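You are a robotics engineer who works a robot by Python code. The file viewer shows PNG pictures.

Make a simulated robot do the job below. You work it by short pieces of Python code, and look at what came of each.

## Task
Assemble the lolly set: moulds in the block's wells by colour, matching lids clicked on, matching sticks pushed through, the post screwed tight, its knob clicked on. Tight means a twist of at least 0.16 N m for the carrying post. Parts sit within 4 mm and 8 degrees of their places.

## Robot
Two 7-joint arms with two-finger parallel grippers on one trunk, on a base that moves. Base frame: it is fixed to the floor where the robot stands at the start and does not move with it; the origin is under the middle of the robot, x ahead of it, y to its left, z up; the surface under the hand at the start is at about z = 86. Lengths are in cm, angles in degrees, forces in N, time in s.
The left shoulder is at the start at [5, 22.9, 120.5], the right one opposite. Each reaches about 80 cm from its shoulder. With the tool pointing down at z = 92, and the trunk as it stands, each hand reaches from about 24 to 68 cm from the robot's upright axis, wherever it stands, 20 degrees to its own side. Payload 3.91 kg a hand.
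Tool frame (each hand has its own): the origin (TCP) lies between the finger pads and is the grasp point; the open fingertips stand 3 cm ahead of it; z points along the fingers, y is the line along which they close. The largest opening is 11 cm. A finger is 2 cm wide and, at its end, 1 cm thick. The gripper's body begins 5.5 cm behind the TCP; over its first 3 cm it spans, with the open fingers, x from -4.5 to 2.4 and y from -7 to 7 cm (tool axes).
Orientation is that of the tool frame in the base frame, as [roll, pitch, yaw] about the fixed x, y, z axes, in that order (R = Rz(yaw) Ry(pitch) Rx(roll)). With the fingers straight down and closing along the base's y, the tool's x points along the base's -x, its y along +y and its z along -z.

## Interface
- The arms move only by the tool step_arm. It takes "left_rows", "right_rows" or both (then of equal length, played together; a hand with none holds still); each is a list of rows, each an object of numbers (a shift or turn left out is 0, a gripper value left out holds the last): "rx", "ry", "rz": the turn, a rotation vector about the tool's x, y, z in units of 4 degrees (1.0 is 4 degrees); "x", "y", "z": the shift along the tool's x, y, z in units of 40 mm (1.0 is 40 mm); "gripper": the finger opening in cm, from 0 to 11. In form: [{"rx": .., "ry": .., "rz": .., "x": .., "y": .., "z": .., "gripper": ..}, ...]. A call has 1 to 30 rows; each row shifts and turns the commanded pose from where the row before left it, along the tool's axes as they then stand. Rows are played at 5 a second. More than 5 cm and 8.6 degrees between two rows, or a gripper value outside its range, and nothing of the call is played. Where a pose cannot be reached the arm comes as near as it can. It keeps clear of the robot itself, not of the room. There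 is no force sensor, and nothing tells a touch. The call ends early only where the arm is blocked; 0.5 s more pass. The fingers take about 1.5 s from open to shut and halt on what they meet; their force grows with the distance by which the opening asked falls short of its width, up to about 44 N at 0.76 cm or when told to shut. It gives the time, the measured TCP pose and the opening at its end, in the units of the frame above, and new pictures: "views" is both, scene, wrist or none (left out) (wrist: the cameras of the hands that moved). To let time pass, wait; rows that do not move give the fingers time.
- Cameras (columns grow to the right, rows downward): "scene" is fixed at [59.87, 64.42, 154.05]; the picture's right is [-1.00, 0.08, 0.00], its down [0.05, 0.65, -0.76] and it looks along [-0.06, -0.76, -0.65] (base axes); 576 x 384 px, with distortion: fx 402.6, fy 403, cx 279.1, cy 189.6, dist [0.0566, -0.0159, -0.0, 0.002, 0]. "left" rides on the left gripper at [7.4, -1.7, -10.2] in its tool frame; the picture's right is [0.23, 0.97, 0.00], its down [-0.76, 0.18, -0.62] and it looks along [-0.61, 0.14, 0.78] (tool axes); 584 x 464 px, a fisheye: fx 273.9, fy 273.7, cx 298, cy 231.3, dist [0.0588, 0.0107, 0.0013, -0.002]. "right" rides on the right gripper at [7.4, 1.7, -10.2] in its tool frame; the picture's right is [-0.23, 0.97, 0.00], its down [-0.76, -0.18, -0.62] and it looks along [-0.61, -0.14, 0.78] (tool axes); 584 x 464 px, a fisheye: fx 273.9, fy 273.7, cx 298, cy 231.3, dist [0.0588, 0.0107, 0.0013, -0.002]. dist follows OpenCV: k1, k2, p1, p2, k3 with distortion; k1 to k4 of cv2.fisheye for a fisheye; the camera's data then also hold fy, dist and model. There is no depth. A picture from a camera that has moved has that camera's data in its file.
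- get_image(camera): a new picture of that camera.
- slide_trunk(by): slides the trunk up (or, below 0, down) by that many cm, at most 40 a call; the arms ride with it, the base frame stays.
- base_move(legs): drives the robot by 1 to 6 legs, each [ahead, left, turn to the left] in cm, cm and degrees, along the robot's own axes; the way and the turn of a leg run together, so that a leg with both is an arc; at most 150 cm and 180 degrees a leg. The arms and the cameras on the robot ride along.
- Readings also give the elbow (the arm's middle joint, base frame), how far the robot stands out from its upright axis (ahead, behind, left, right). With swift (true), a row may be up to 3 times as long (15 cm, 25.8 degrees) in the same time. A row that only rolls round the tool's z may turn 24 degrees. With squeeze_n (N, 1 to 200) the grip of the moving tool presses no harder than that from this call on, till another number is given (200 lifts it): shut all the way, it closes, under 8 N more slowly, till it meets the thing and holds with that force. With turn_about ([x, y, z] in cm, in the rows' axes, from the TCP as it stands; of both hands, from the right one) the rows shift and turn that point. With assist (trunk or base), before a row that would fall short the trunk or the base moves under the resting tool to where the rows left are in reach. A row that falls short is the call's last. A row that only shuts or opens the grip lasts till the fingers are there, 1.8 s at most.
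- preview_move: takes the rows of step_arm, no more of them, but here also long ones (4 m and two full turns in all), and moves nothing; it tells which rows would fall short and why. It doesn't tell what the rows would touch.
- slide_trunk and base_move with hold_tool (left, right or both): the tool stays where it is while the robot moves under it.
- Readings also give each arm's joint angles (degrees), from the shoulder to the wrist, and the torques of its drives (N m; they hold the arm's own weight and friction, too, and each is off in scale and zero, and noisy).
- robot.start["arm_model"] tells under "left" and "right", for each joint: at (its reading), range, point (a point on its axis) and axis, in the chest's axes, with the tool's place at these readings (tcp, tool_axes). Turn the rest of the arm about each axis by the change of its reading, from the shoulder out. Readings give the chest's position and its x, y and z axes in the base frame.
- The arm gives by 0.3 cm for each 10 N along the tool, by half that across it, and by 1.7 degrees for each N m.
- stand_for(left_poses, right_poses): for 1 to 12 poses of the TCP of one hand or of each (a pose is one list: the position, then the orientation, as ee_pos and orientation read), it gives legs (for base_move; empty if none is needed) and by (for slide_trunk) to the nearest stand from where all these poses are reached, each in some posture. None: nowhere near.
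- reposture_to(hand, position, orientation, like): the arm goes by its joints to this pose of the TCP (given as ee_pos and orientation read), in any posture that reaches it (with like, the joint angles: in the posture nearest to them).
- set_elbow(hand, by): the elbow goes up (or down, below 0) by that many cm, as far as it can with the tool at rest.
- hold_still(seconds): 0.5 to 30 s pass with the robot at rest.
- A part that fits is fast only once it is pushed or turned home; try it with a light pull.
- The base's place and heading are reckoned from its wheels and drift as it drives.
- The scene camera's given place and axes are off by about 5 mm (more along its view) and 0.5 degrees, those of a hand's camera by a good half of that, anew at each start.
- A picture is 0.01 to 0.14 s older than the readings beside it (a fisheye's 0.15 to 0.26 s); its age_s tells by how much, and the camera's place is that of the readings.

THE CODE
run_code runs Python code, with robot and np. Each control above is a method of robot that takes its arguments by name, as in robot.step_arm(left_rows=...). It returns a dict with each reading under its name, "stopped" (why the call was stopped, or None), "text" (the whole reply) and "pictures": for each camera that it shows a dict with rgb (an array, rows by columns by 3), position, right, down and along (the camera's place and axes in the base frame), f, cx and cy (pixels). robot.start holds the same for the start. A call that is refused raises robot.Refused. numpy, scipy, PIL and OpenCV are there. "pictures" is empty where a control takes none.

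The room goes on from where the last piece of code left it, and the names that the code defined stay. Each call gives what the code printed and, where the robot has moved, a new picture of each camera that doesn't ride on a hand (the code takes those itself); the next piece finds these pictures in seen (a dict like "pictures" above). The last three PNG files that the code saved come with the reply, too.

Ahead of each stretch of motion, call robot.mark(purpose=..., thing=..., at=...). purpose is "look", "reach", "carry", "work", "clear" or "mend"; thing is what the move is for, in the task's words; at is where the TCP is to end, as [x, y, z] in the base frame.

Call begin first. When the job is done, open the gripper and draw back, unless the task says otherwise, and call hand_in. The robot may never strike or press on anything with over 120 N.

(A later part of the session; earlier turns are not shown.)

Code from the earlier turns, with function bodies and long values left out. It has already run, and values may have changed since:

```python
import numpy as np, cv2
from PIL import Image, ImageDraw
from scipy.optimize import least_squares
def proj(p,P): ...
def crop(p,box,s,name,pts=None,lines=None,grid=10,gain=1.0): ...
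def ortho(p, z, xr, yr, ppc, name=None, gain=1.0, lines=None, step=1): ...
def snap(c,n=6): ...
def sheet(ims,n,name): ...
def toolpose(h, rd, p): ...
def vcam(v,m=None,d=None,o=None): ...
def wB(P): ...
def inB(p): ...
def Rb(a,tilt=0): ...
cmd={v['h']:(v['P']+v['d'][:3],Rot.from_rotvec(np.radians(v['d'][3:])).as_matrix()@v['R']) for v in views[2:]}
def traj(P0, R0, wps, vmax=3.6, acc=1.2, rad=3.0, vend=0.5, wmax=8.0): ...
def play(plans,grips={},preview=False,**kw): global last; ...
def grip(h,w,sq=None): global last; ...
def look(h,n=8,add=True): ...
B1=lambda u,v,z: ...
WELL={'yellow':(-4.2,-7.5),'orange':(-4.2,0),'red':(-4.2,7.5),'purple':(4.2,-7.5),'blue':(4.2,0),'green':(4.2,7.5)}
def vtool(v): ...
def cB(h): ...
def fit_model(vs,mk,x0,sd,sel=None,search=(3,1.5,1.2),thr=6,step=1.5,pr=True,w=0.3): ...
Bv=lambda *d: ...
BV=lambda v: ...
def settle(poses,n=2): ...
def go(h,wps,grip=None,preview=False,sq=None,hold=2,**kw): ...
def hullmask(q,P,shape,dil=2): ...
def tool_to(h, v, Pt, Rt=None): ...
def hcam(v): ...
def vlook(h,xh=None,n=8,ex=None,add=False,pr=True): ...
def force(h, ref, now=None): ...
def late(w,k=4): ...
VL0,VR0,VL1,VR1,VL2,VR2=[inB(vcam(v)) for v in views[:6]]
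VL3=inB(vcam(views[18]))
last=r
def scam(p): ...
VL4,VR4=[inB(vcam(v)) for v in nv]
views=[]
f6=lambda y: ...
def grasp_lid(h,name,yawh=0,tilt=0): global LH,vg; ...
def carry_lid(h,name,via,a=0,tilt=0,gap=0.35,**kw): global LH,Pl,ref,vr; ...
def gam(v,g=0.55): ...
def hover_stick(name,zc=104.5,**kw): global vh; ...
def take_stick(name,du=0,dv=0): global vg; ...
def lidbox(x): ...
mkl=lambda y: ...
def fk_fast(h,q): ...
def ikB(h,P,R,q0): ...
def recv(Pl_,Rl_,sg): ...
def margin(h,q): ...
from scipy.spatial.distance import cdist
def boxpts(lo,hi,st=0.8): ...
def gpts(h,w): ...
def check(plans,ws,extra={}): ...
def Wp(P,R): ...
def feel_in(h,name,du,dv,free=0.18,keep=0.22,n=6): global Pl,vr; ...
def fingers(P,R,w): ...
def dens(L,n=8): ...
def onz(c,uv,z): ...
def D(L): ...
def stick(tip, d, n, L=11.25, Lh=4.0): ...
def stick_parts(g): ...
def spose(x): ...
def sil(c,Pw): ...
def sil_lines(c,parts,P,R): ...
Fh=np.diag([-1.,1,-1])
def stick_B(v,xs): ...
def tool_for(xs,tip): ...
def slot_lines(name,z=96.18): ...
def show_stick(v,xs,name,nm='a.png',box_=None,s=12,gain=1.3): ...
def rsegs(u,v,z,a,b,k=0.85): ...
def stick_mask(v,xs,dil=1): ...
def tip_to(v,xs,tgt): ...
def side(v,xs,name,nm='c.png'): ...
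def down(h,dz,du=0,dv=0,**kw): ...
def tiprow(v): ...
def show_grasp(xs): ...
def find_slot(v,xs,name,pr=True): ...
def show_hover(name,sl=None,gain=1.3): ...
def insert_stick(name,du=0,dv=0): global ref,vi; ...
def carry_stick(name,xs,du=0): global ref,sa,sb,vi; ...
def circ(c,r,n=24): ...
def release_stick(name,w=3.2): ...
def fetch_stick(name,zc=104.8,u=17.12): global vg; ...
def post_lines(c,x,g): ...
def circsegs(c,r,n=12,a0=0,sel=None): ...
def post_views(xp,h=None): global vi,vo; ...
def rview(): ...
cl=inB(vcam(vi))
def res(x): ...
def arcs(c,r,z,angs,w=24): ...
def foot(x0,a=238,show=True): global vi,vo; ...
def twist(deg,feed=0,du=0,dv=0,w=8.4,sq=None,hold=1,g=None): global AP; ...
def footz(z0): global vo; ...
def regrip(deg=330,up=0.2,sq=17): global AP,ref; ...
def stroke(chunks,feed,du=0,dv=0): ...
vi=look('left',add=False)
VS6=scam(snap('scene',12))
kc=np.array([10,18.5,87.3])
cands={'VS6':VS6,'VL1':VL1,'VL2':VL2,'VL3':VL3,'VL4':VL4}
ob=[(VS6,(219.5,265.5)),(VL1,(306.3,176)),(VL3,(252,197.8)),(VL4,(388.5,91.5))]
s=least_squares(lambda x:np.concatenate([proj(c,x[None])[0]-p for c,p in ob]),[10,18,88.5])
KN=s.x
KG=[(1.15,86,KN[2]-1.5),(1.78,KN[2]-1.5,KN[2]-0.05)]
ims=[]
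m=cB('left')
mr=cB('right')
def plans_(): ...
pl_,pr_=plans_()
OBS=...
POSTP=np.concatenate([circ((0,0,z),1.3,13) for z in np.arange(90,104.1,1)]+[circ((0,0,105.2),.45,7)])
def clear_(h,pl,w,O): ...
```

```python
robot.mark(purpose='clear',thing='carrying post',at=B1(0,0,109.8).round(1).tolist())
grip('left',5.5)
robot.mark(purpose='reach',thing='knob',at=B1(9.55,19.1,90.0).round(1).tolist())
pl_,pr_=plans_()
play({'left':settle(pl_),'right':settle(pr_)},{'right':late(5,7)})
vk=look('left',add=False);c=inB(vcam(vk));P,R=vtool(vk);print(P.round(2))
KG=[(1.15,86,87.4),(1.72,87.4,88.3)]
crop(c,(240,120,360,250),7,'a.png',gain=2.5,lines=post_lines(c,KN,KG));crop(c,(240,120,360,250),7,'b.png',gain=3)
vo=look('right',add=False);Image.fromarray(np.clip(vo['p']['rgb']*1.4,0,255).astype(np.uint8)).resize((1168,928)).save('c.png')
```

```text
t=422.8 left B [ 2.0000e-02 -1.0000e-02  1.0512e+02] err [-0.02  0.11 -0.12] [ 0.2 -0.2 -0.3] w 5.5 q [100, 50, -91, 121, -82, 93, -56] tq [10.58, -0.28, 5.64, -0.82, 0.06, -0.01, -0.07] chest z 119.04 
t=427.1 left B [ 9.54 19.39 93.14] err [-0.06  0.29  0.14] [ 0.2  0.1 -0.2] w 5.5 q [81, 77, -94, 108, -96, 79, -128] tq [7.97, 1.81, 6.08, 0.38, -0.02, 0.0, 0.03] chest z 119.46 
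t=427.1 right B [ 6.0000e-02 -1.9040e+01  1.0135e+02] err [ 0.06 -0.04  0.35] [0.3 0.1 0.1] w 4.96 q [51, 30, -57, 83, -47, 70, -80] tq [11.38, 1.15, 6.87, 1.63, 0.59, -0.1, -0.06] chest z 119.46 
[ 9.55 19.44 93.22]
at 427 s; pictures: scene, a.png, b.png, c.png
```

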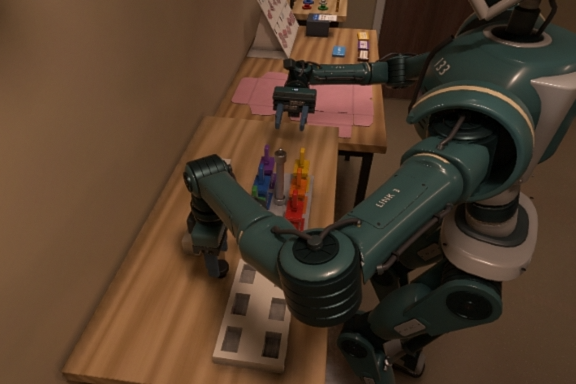

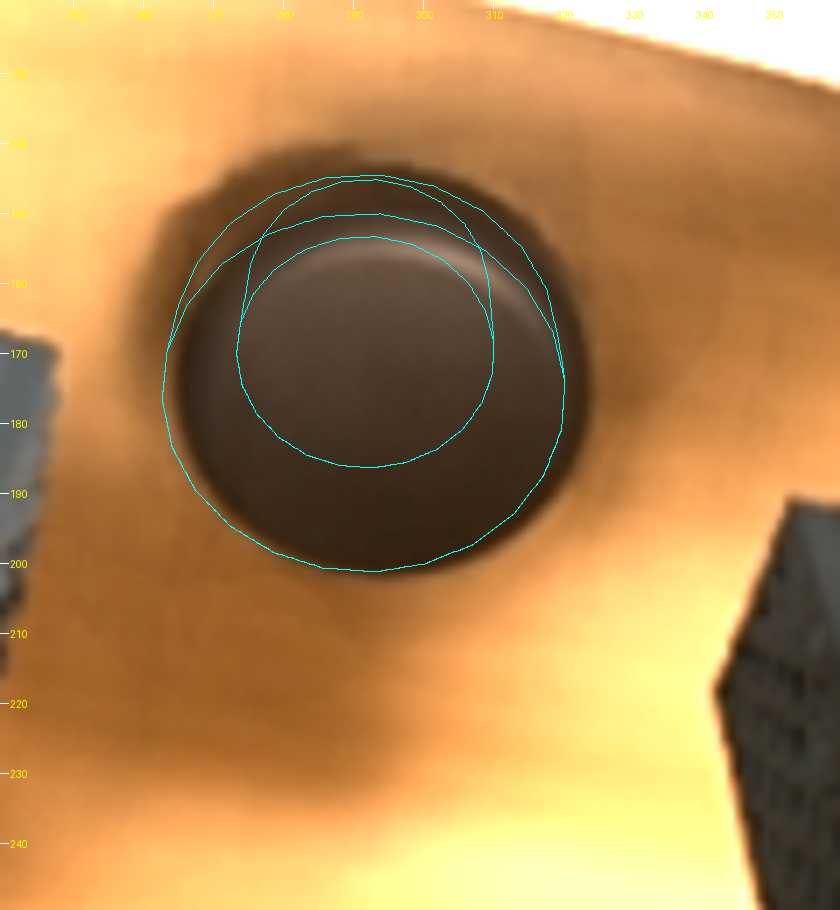

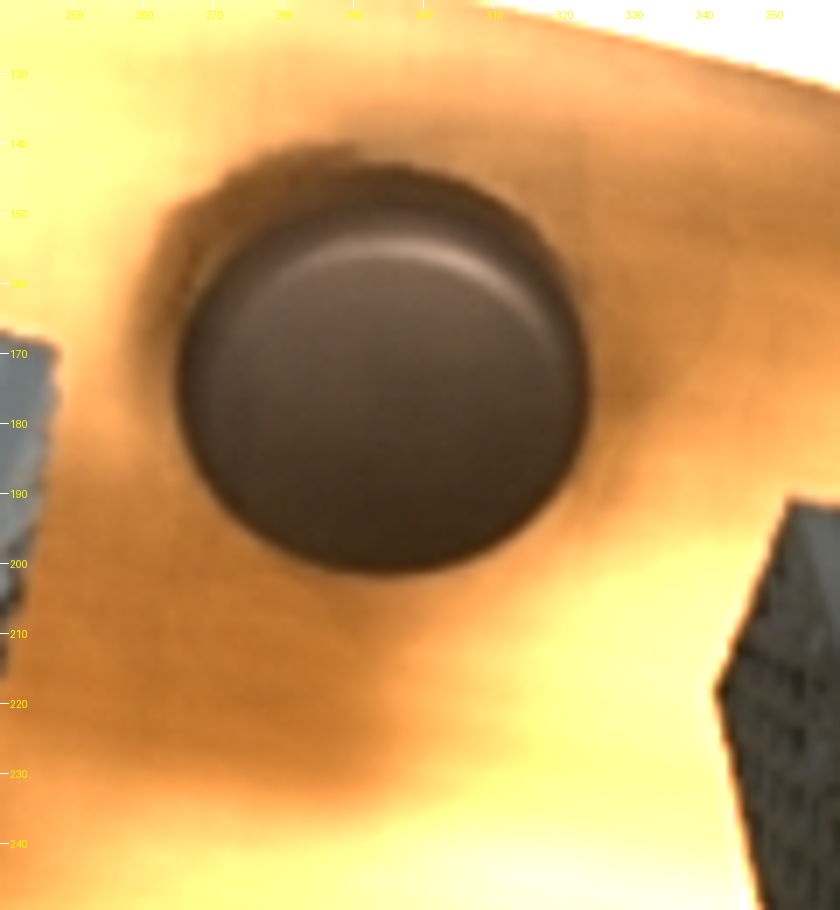

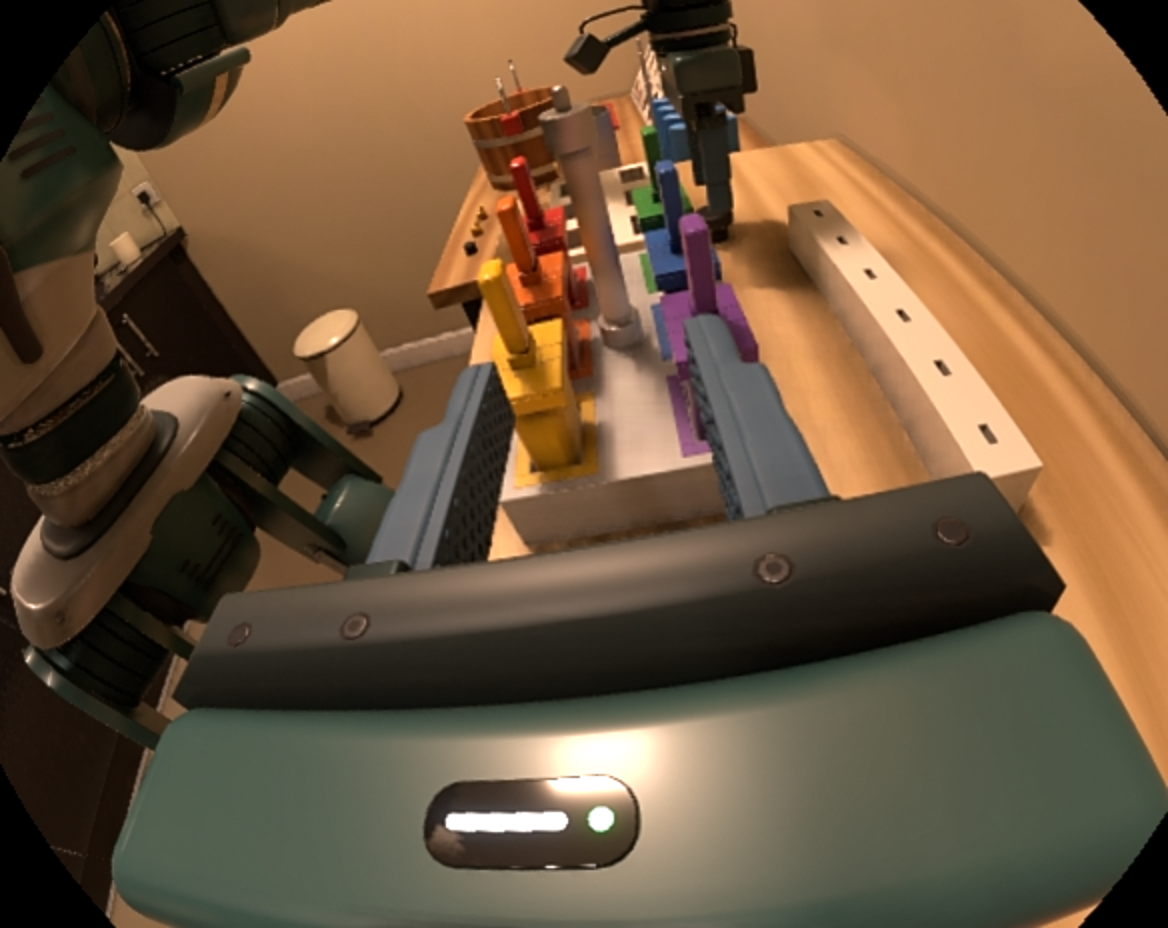

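```python
def knob_pts(x,r=1.8,th=1.15,e=0.3):
    # x: centre of the top face
    t=np.radians([0,30,60,90])
    return np.concatenate([circ((x[0],x[1],x[2]-e+e*np.sin(a)),r-e+e*np.cos(a),49)[:-1] for a in t]+[circ((x[0],x[1],x[2]-th+e-e*np.sin(a)),r-e+e*np.cos(a),49)[:-1] for a in t])
def sil_fit(c,mkp,x0,sd,mask=None,thr=4,search=(4,2,1.2)):
    x=np.array(x0,float)
    for sr in search:
        i=sil(c,mkp(x));pr=np.c_[i,np.roll(i,-1)]
        x=fit_model([(c,mask if mask is not None else np.zeros(c['rgb'].shape[:2],bool))],lambda y:mkp(y)[pr],x,sd,search=(sr,),thr=thr,step=1.0,pr=(sr==search[-1]))
    return x
c=inB(vcam(vk))
xk=sil_fit(c,lambda y:knob_pts((y[0],y[1],88.3),y[2],y[3]),[9.55,19.25,1.8,1.15],[.3,.3,.1,.2])
Q=knob_pts((xk[0],xk[1],88.3),xk[2],xk[3]);i=sil(c,Q)
crop(c,(250,130,340,215),9,'a.png',gain=3,lines=[Q[np.r_[i,i[0]]],circ((xk[0],xk[1],86),1.15)])
cr=inB(vcam(vo));i=sil(cr,Q)
crop(cr,(340,90,380,130),16,'t.png',gain=3,lines=[Q[np.r_[i,i[0]]],circ((xk[0],xk[1],86),1.15)]);i1=Image.open('t.png').copy();crop(cr,(340,90,380,130),16,'t.png',gain=3);sheet([i1,Image.open('t.png').copy()],2,'t.png')
PG2=[(0.8,91.6,102.2),(1.28,102.2,104.0),(0.42,104,105.2)]
crop(cr,(255,35,310,90),14,'c.png',gain=2,lines=post_lines(cr,(0,0),PG2))
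```

```text
fit [ 9.61 19.28  1.82  1.39] [188] [np.float64(0.12)]
at 427 s; pictures: a.png, t.png, c.png
```

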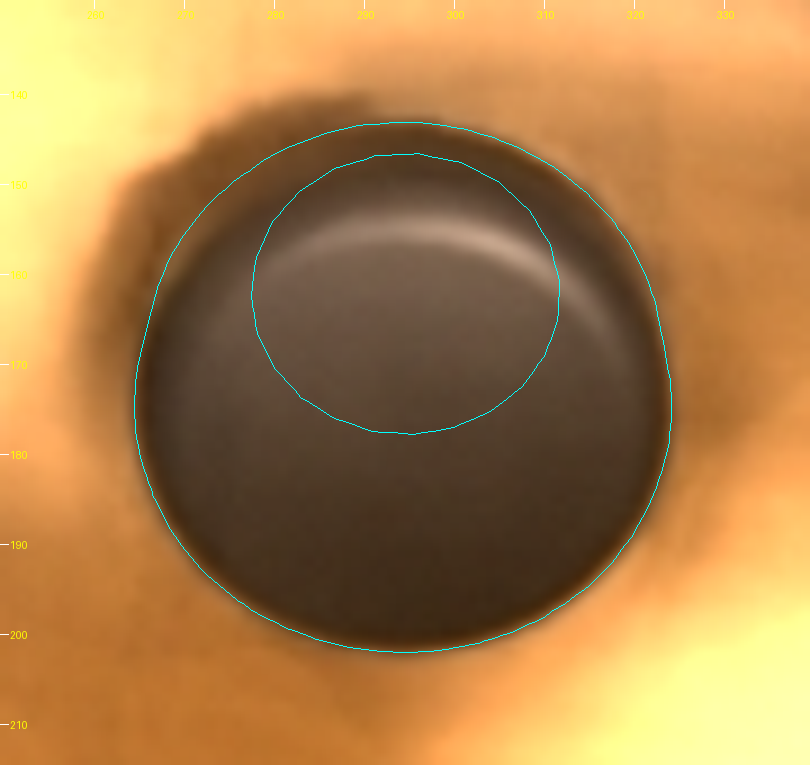

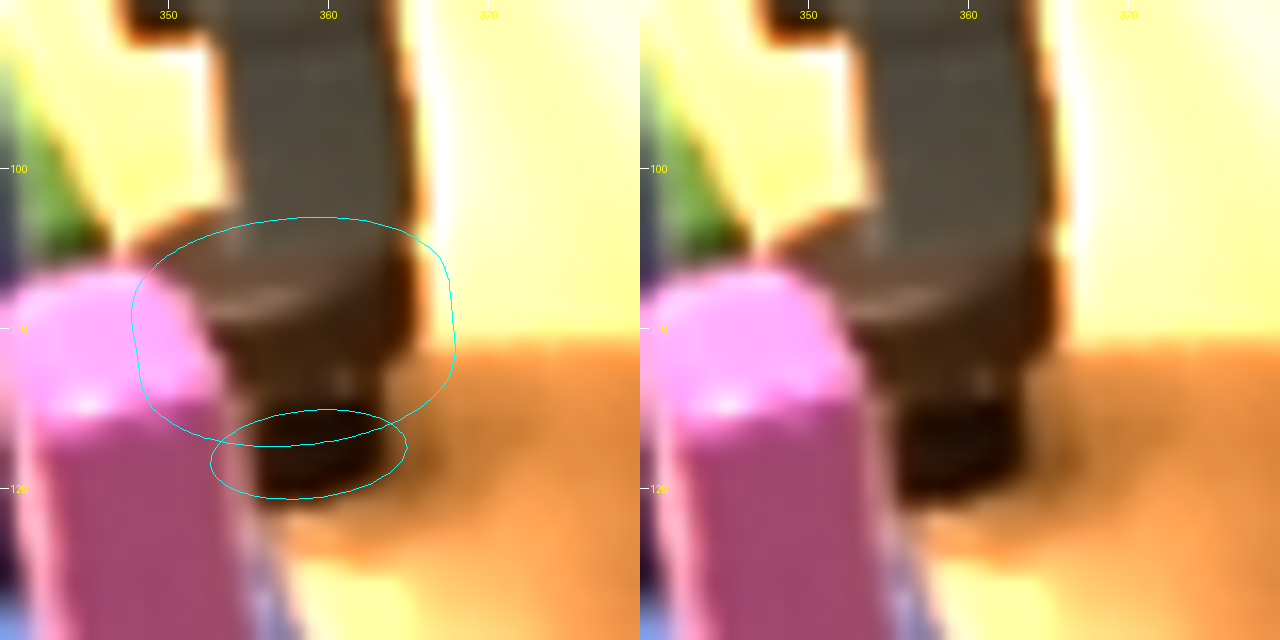

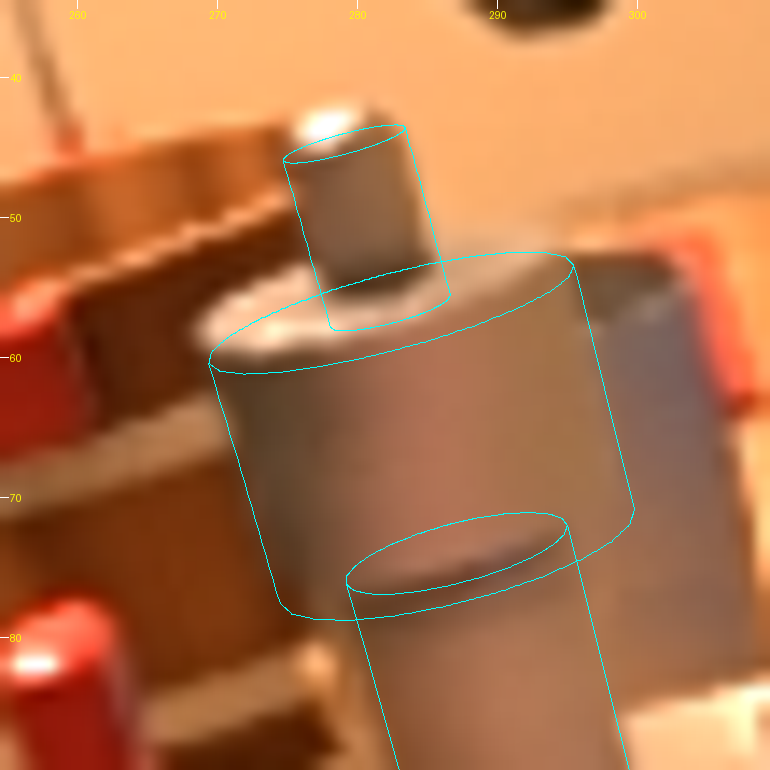

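```python
go('left',[tool_to('left',vk,(9.6,19.3,89.95))],vmax=1.2,acc=0.5,vend=0.2)
vk2=look('left',add=False);ch=hcam(vk2);P,R=vtool(vk2);zt=88.35-P[2];print(P.round(2))
xk2=sil_fit(ch,lambda y:knob_pts((y[0],y[1],y[2]),1.81,1.2),[0,0,zt],[.3,.3,.15])
Q=knob_pts(xk2,1.81,1.2);i=sil(ch,Q);crop(ch,(240,140,360,260),7,'a.png',gain=3,lines=[Q[np.r_[i,i[0]]]])
```

```text
t=428.8 left B [ 9.72 19.11 89.78] err [0.07 0.15 0.05] [ 0.2  0.1 -0.2] w 5.5 q [82, 75, -100, 106, -97, 74, -128] tq [8.73, 1.75, 5.91, 0.33, 0.08, 0.05, -0.03] chest z 119.39 
[ 9.69 19.1  89.86]
fit [-0.12  0.04 -1.32] [216] [np.float64(0.13)]
at 429 s; pictures: scene, a.png
```

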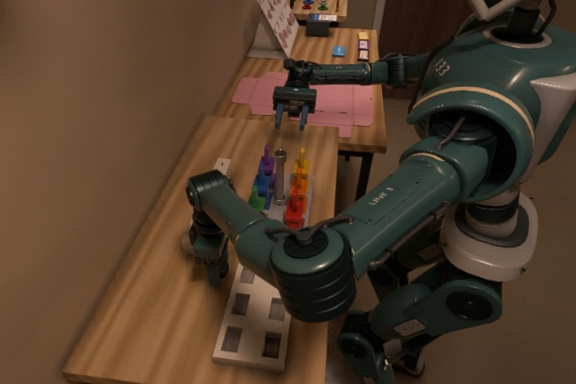

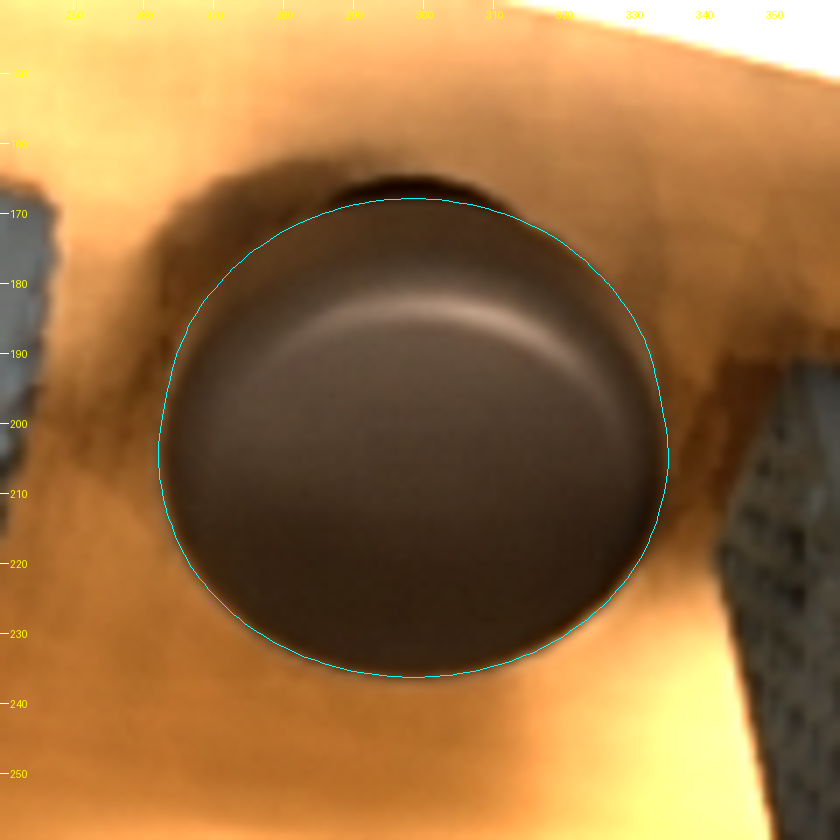

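```python
grip('left',0,sq=40);assert 3.2<last['left_width']<3.8
vk3=look('left',add=False);ch=hcam(vk3);P,R=vtool(vk3);LK=P[2]-86.0
mk_=np.zeros(ch['rgb'].shape[:2],bool)
for s_ in(-1,1): mk_|=hullmask(ch,boxpts((-1.1,min(s_*1.72,s_*3.3),-3),(1.1,max(s_*1.72,s_*3.3),4),.5),mk_.shape,2)
xk3=sil_fit(ch,lambda y:knob_pts((y[0],y[1],y[2]),1.81,1.2),[xk2[0],0,xk2[2]],[.2,.05,.05],mask=mk_)
Q=knob_pts(xk3,1.81,1.2);i=sil(ch,Q);crop(ch,(240,140,360,260),7,'a.png',gain=3,lines=[Q[np.r_[i,i[0]]]]);print(LK)
m=cB('left')
wps=[(B1(m[0],m[1],100),None),(B1(7,14.5,108.8),None),(B1(0.15,-0.1,111.3),None),(B1(0.15,-0.1,109.9),None)]
pl_=traj(*cmd['left'],wps,rad=2.0,vend=0.15,vmax=3.0,acc=0.8)
KP=np.r_[knob_pts((0,0,-1.3)),circ((0,0,-3.9),1.2)]@Fh
O=np.r_[OBS,POSTP]
print([round(float(cdist(wB(np.r_[gpts('left',3.5),KP]@R.T+P),O).min()),1) for P,R in pl_])
go('left',wps,rad=2.0,vend=0.15,vmax=3.0,acc=0.8,preview=True)
```

```text
t=429.6 left B [ 9.72 19.12 89.79] err [0.07 0.16 0.06] [ 0.2  0.1 -0.2] w 3.38 q [82, 75, -100, 106, -97, 74, -128] tq [8.53, 1.35, 6.03, 0.48, 0.06, 0.02, -0.01] chest z 119.39 
fit [-0.14  0.04 -1.29] [147] [np.float64(0.14)]
3.8731121347490785
[3.5, 3.9, 5.1, 5.7, 6.6, 6.5, 6.4, 5.9, 6.2, 5.7, 5.5, 4.8, 2.9, 2.1, 2.1, 1.8, 1.1, 1.0]
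20 every row is in reach
at 430 s; pictures: scene, a.png
```

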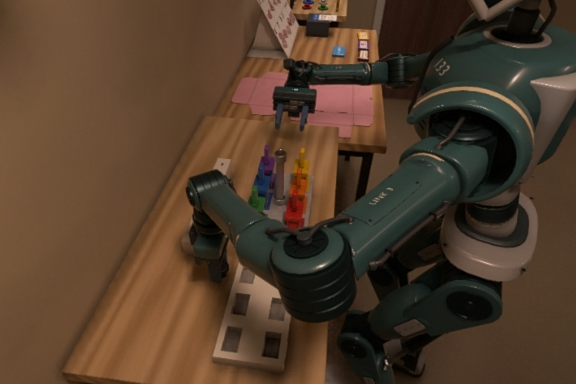

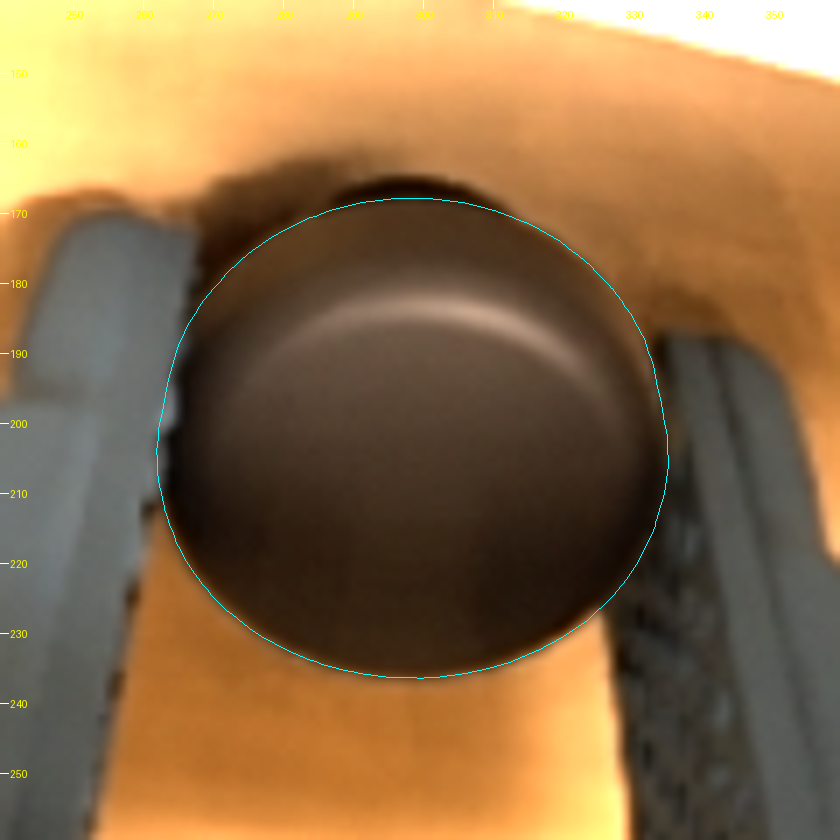

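```python
robot.mark(purpose='carry',thing='knob',at=B1(0.1,0,108.1).round(1).tolist())
go('left',wps,rad=2.0,vend=0.15,vmax=3.0,acc=0.8);ref=last
def knob_views():
    global vi,vo,cl,cr
    P,R=toolpose('left',last,snap('left',1));P=wB(P)[0]
    vi=vlook('left',ex=[np.r_[circ((0,0,90),1.6),circ((0,0,105),1.6)],np.r_[circ((P[0],P[1],P[2]-4),2.3),circ((P[0],P[1],P[2]-1),2.3)]])
    vo=look('right',add=False);cl=inB(vcam(vi));cr=inB(vcam(vo));P,R=vtool(vi)
    kb=P+R@Fh@np.array([xk3[0],xk3[1],-LK]);print('knob foot',kb.round(2))
    Q=knob_pts(xk3,1.81,1.2)@Fh@R.T+P;i=sil(cl,Q)
    crop(cl,(250,100,350,250),7,'a.png',gain=2,lines=[Q[np.r_[i,i[0]]],circ(kb,1.15)]+post_lines(cl,(0,0),[(1.28,90,91.6),(1.28,102.4,104.2)]))
    i=sil(cr,Q);b=(250,10,310,85)
    crop(cr,b,10,'t.png',gain=2.2,lines=[Q[np.r_[i,i[0]]],circ(kb,1.15)]+post_lines(cr,(0,0),[(1.28,102.4,104.2),(.42,104.2,105.4)]));i1=Image.open('t.png').copy();crop(cr,b,10,'t.png',gain=2.2);sheet([i1,Image.open('t.png').copy()],2,'t.png')
    return kb
kb=knob_views()
```

```text
t=433.7 left B [ -0.11   0.19 109.87] err [-0.26  0.29 -0.03] [ 0.2  0.1 -0.2] w 3.38 q [102, 49, -86, 120, -77, 97, -88] tq [10.67, -0.91, 5.67, -1.39, 0.07, 0.04, -0.05] chest z 120.13 
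pnp n 131 mad 0.08 d [ 0.05 -0.12 -0.14 -0.05 -0.03 -0.  ] tool [-7.0000e-02 -0.0000e+00  1.0986e+02] vs cmd [-0.22  0.1  -0.04] [ 0.16  0.01 -0.17]
knob foot [-2.1000e-01  4.0000e-02  1.0599e+02]
at 434 s; pictures: scene, a.png, t.png
```

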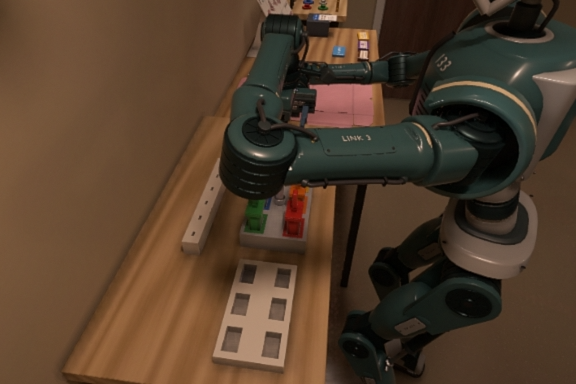

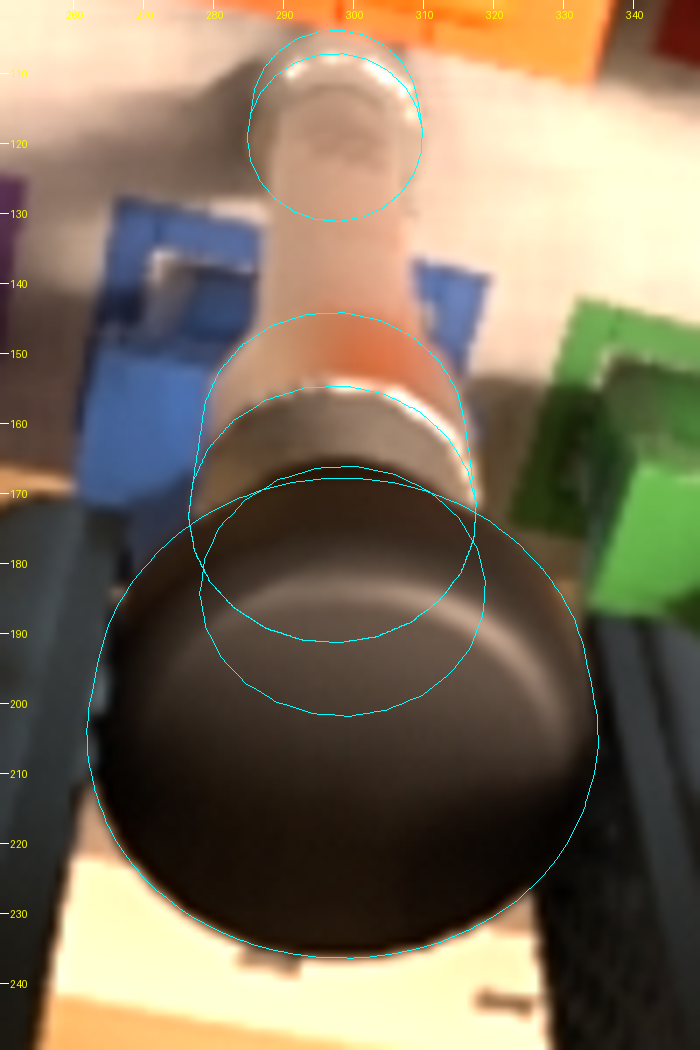

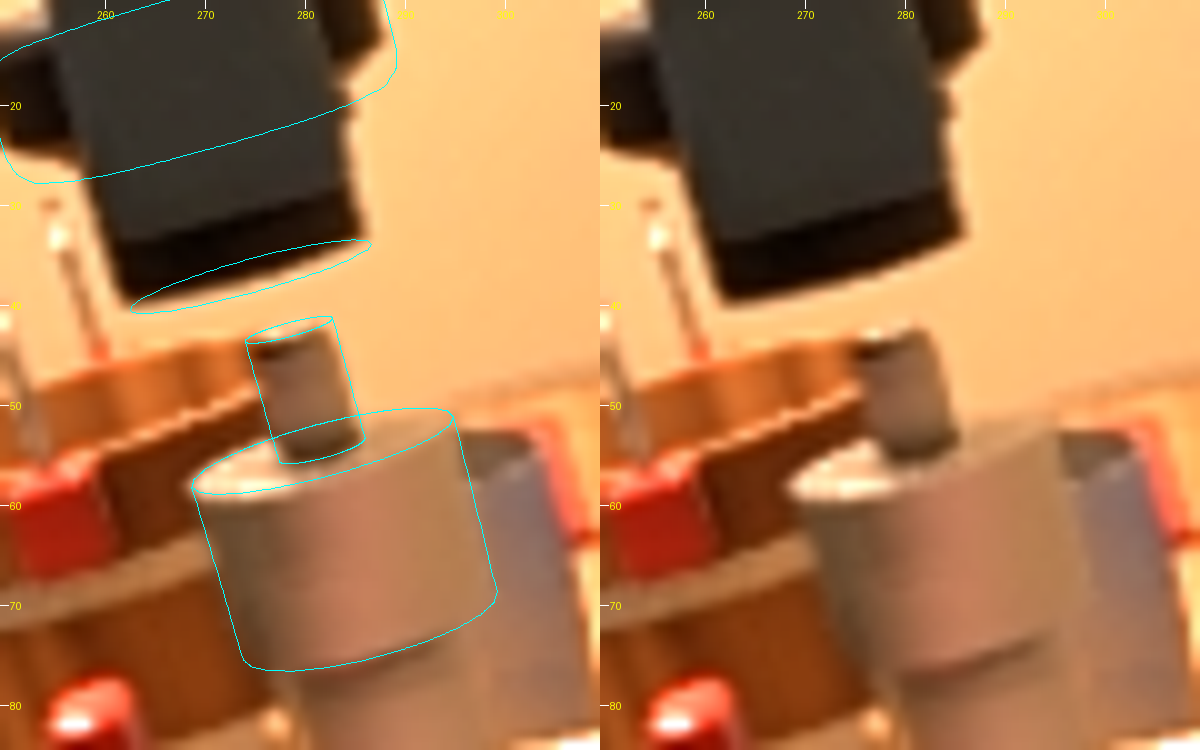

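```python
down('left',0.45,0.16,-0.02,vmax=0.25,acc=0.2,vend=0.1)
kb=knob_views()
```

```text
t=434.8 left B [  0.22   0.19 109.43] err [-0.09  0.31 -0.02] [ 0.2  0.1 -0.2] w 3.38 q [102, 49, -87, 120, -77, 97, -89] tq [10.86, -0.71, 5.7, -1.29, 0.04, 0.02, 0.0] chest z 120.13 
F [-0.  -0.  -0.2]
pnp n 133 mad 0.09 d [-0.05 -0.08 -0.1  -0.07  0.02  0.  ] tool [1.7000e-01 4.0000e-02 1.0943e+02] vs cmd [-0.14  0.16 -0.02] [ 0.13  0.09 -0.19]
knob foot [3.0000e-02 9.0000e-02 1.0556e+02]
at 435 s; pictures: scene, a.png, t.png
```

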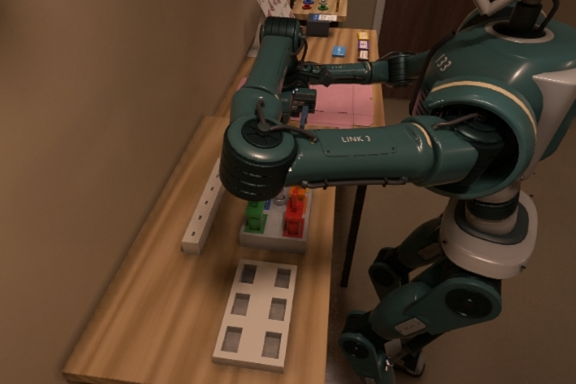

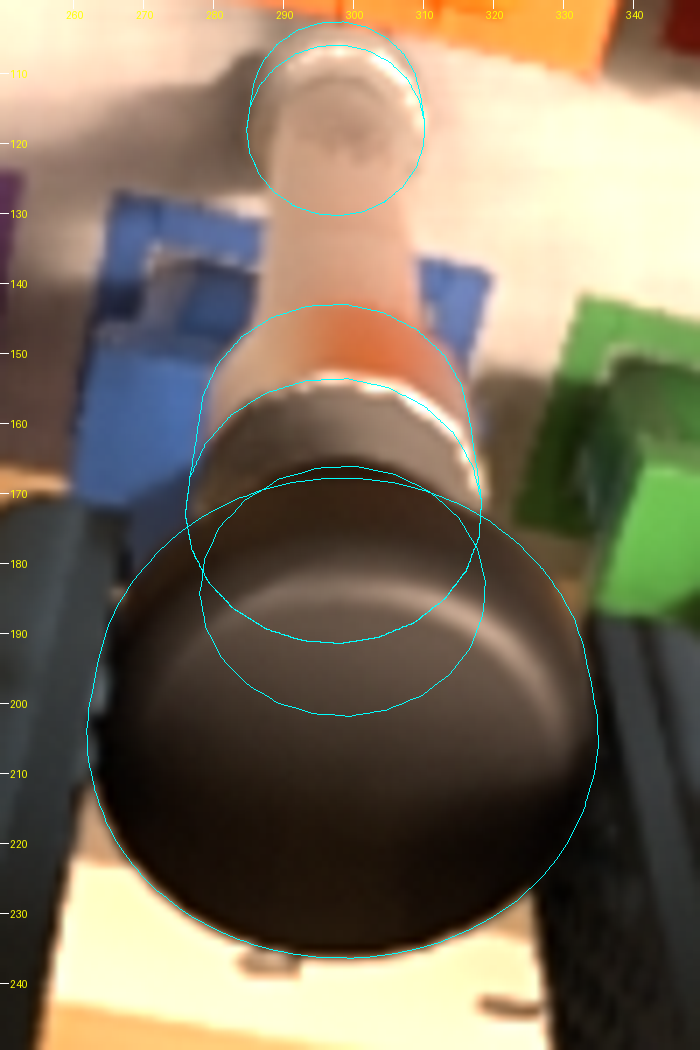

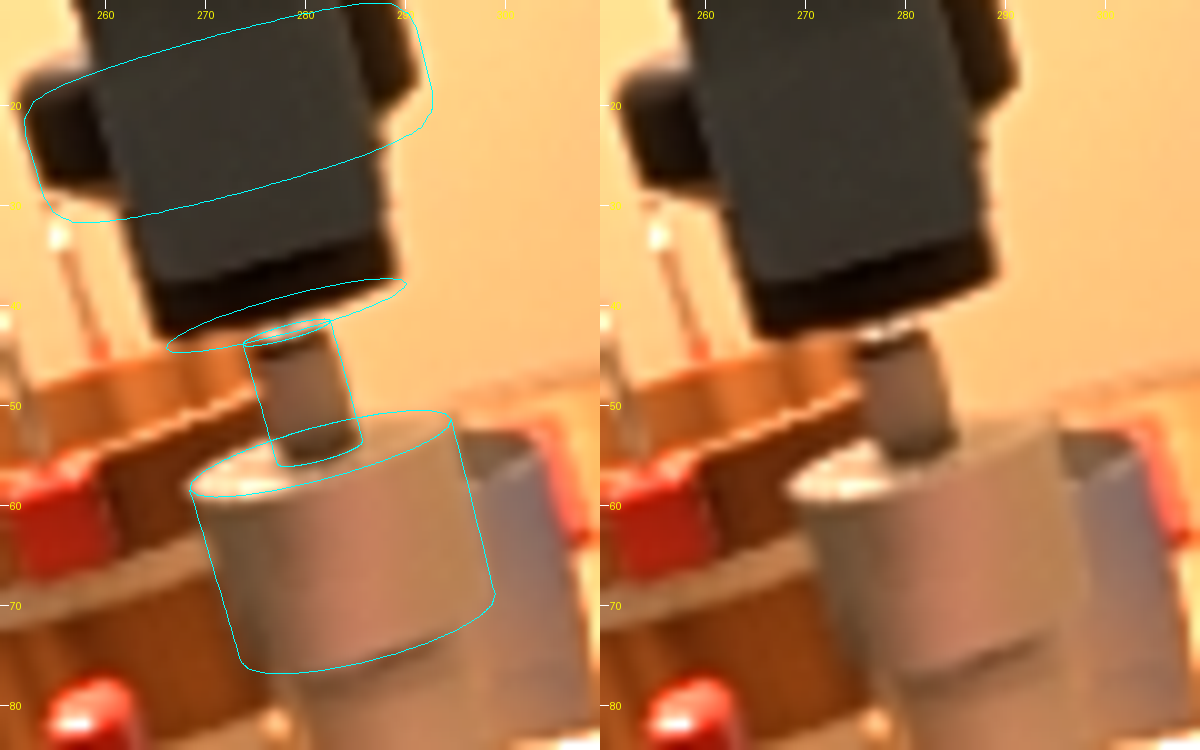

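```python
robot.mark(purpose='work',thing='knob',at=B1(0.1,0,108.1).round(1).tolist())
c0=cmd['left'][0]
go('left',[(c0+Bv(.03,-.05,-.2),None),(c0+Bv(.03,-.05,-1.05),None)],vmax=0.3,acc=0.2,vend=0.15,rad=0.1);print('F',force('left',ref))
kb=knob_views()
```

```text
t=436.3 left B [ 3.1000e-01 -4.0000e-02  1.0836e+02] err [-0.03  0.13 -0.04] [ 0.3  0.1 -0.2] w 3.38 q [100, 49, -87, 120, -79, 96, -89] tq [11.25, -1.38, 5.78, -1.34, 0.03, -0.26, -0.04] chest z 120.13 
F [-0.   1.5 -0.1]
pnp n 138 mad 0.08 d [ 0.02 -0.01 -0.09 -0.01 -0.04 -0.01] tool [ 1.8000e-01 -6.0000e-02  1.0837e+02] vs cmd [-0.16  0.11 -0.03] [ 0.32  0.05 -0.19]
knob foot [ 4.0000e-02 -0.0000e+00  1.0449e+02]
at 436 s; pictures: scene, a.png, t.png
```

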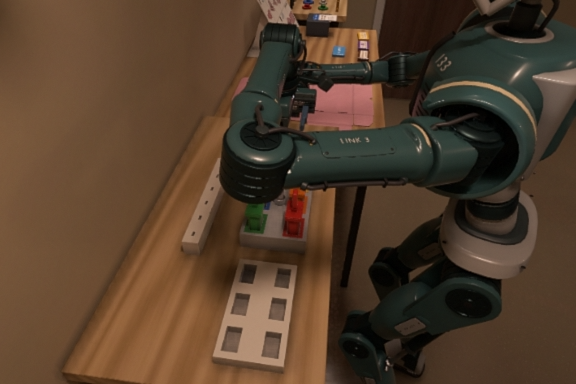

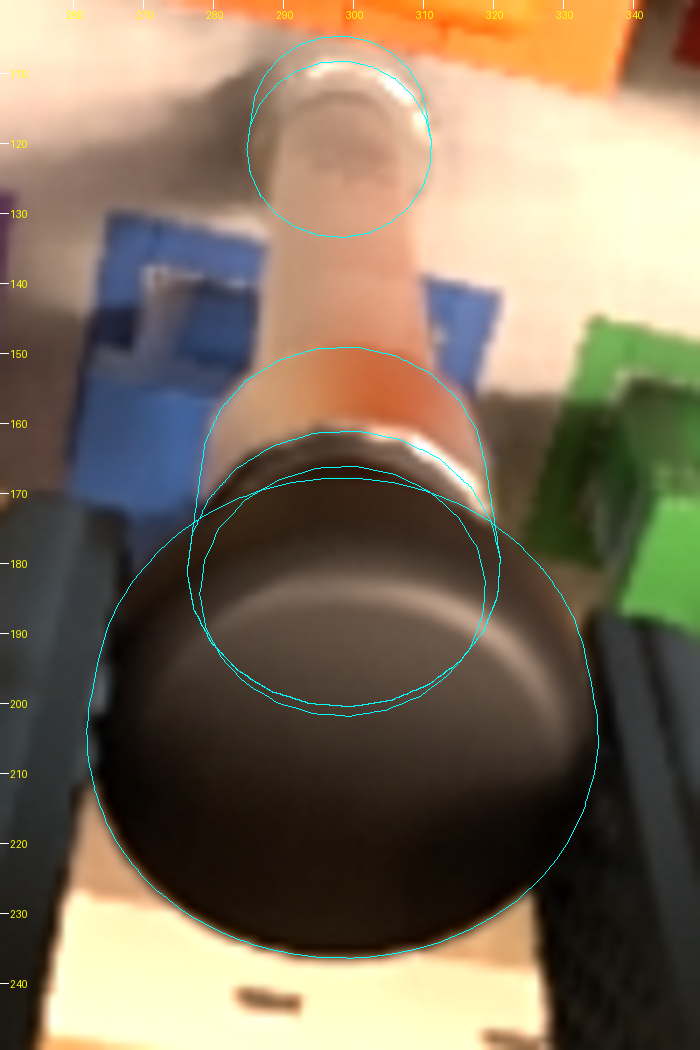

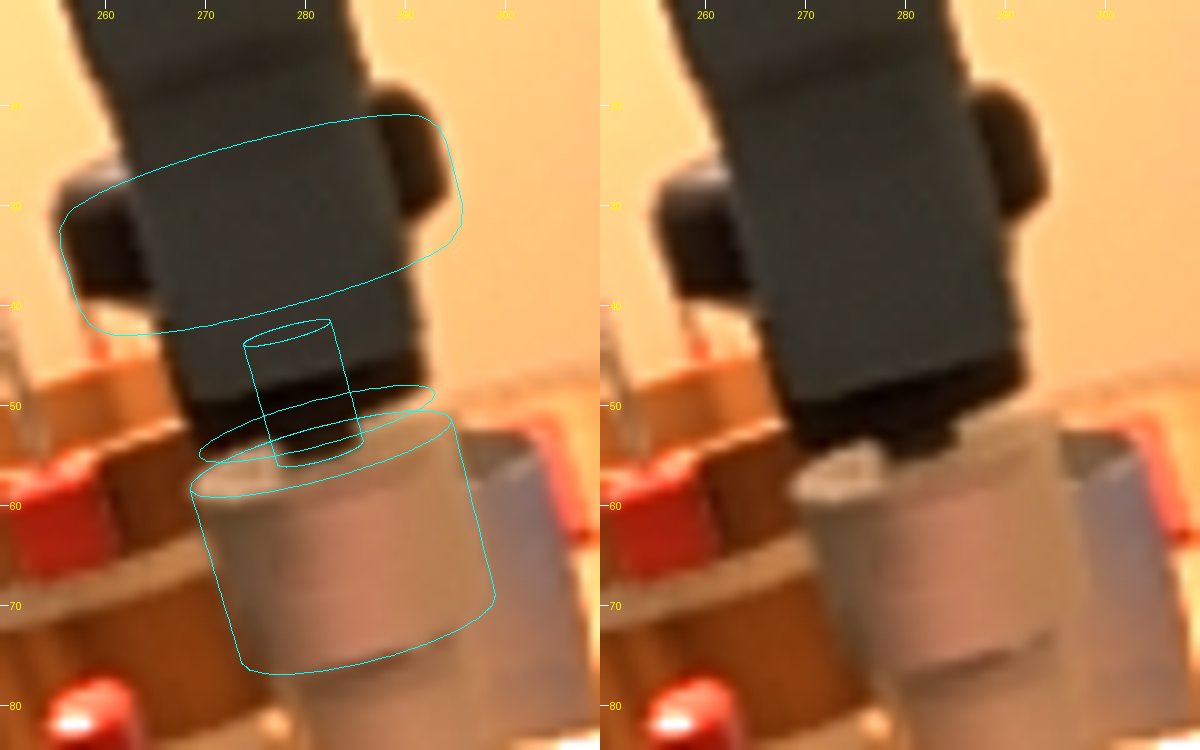

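```python
down('left',1.42,0,0.04,vmax=0.35,acc=0.2,vend=0.12)
kb=knob_views()
```

```text
t=438.0 left B [7.0000e-02 4.0000e-02 1.0796e+02] err [-0.27  0.17  0.98] [ 0.3 -0.2 -0.1] w 3.38 q [100, 50, -88, 120, -80, 96, -88] tq [2.85, -2.16, -0.69, 0.65, 0.43, -1.01, 0.0] chest z 120.14 
F [ 2.2  5.  24.5]
pnp n 133 mad 0.08 d [ 0.02 -0.13 -0.12 -0.08 -0.   -0.08] tool [  0.15   0.   107.94] vs cmd [-0.19  0.13  0.96] [ 0.24 -0.26 -0.19]
knob foot [3.0000e-02 5.0000e-02 1.0407e+02]
at 438 s; pictures: scene, a.png, t.png
```

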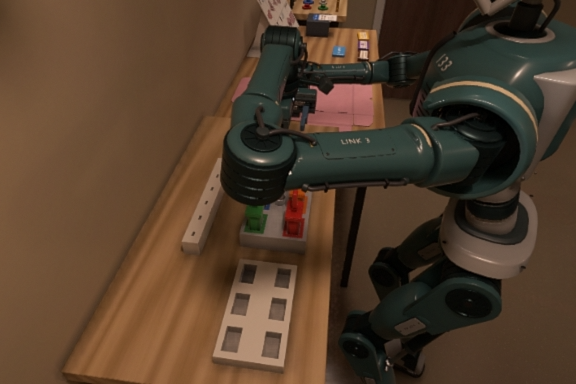

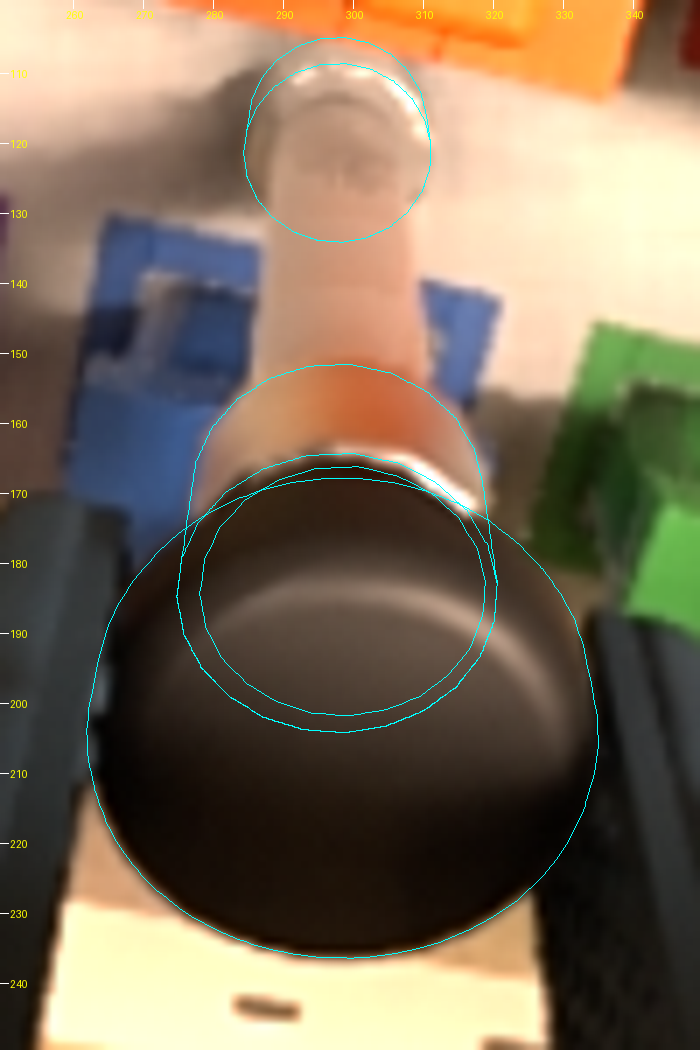

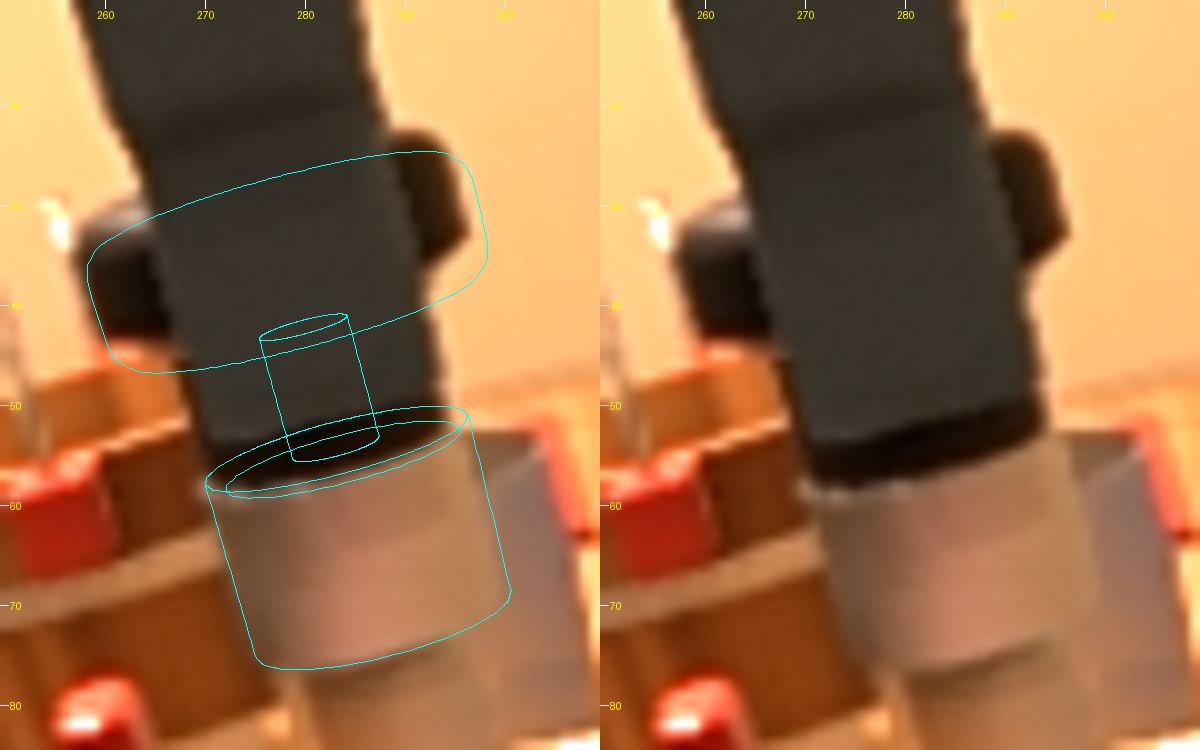

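```python
down('left',-1.3,vmax=0.4,acc=0.2,vend=0.1)
kb=knob_views()
```

```text
t=439.7 left B [1.1000e-01 5.0000e-02 1.0797e+02] err [-0.23  0.18 -0.31] [ 0.3 -0.  -0.1] w 3.38 q [100, 50, -87, 120, -80, 96, -89] tq [12.89, -0.92, 7.39, -1.83, -0.09, -0.06, -0.04] chest z 120.1 
F [-0.7  0.5 -5.9]
pnp n 137 mad 0.09 d [-0.02 -0.07 -0.12 -0.09  0.   -0.09] tool [2.0000e-01 3.0000e-02 1.0795e+02] vs cmd [-0.14  0.16 -0.33] [ 0.2  -0.   -0.22]
knob foot [6.0000e-02 8.0000e-02 1.0407e+02]
at 440 s; pictures: scene, a.png, t.png
```

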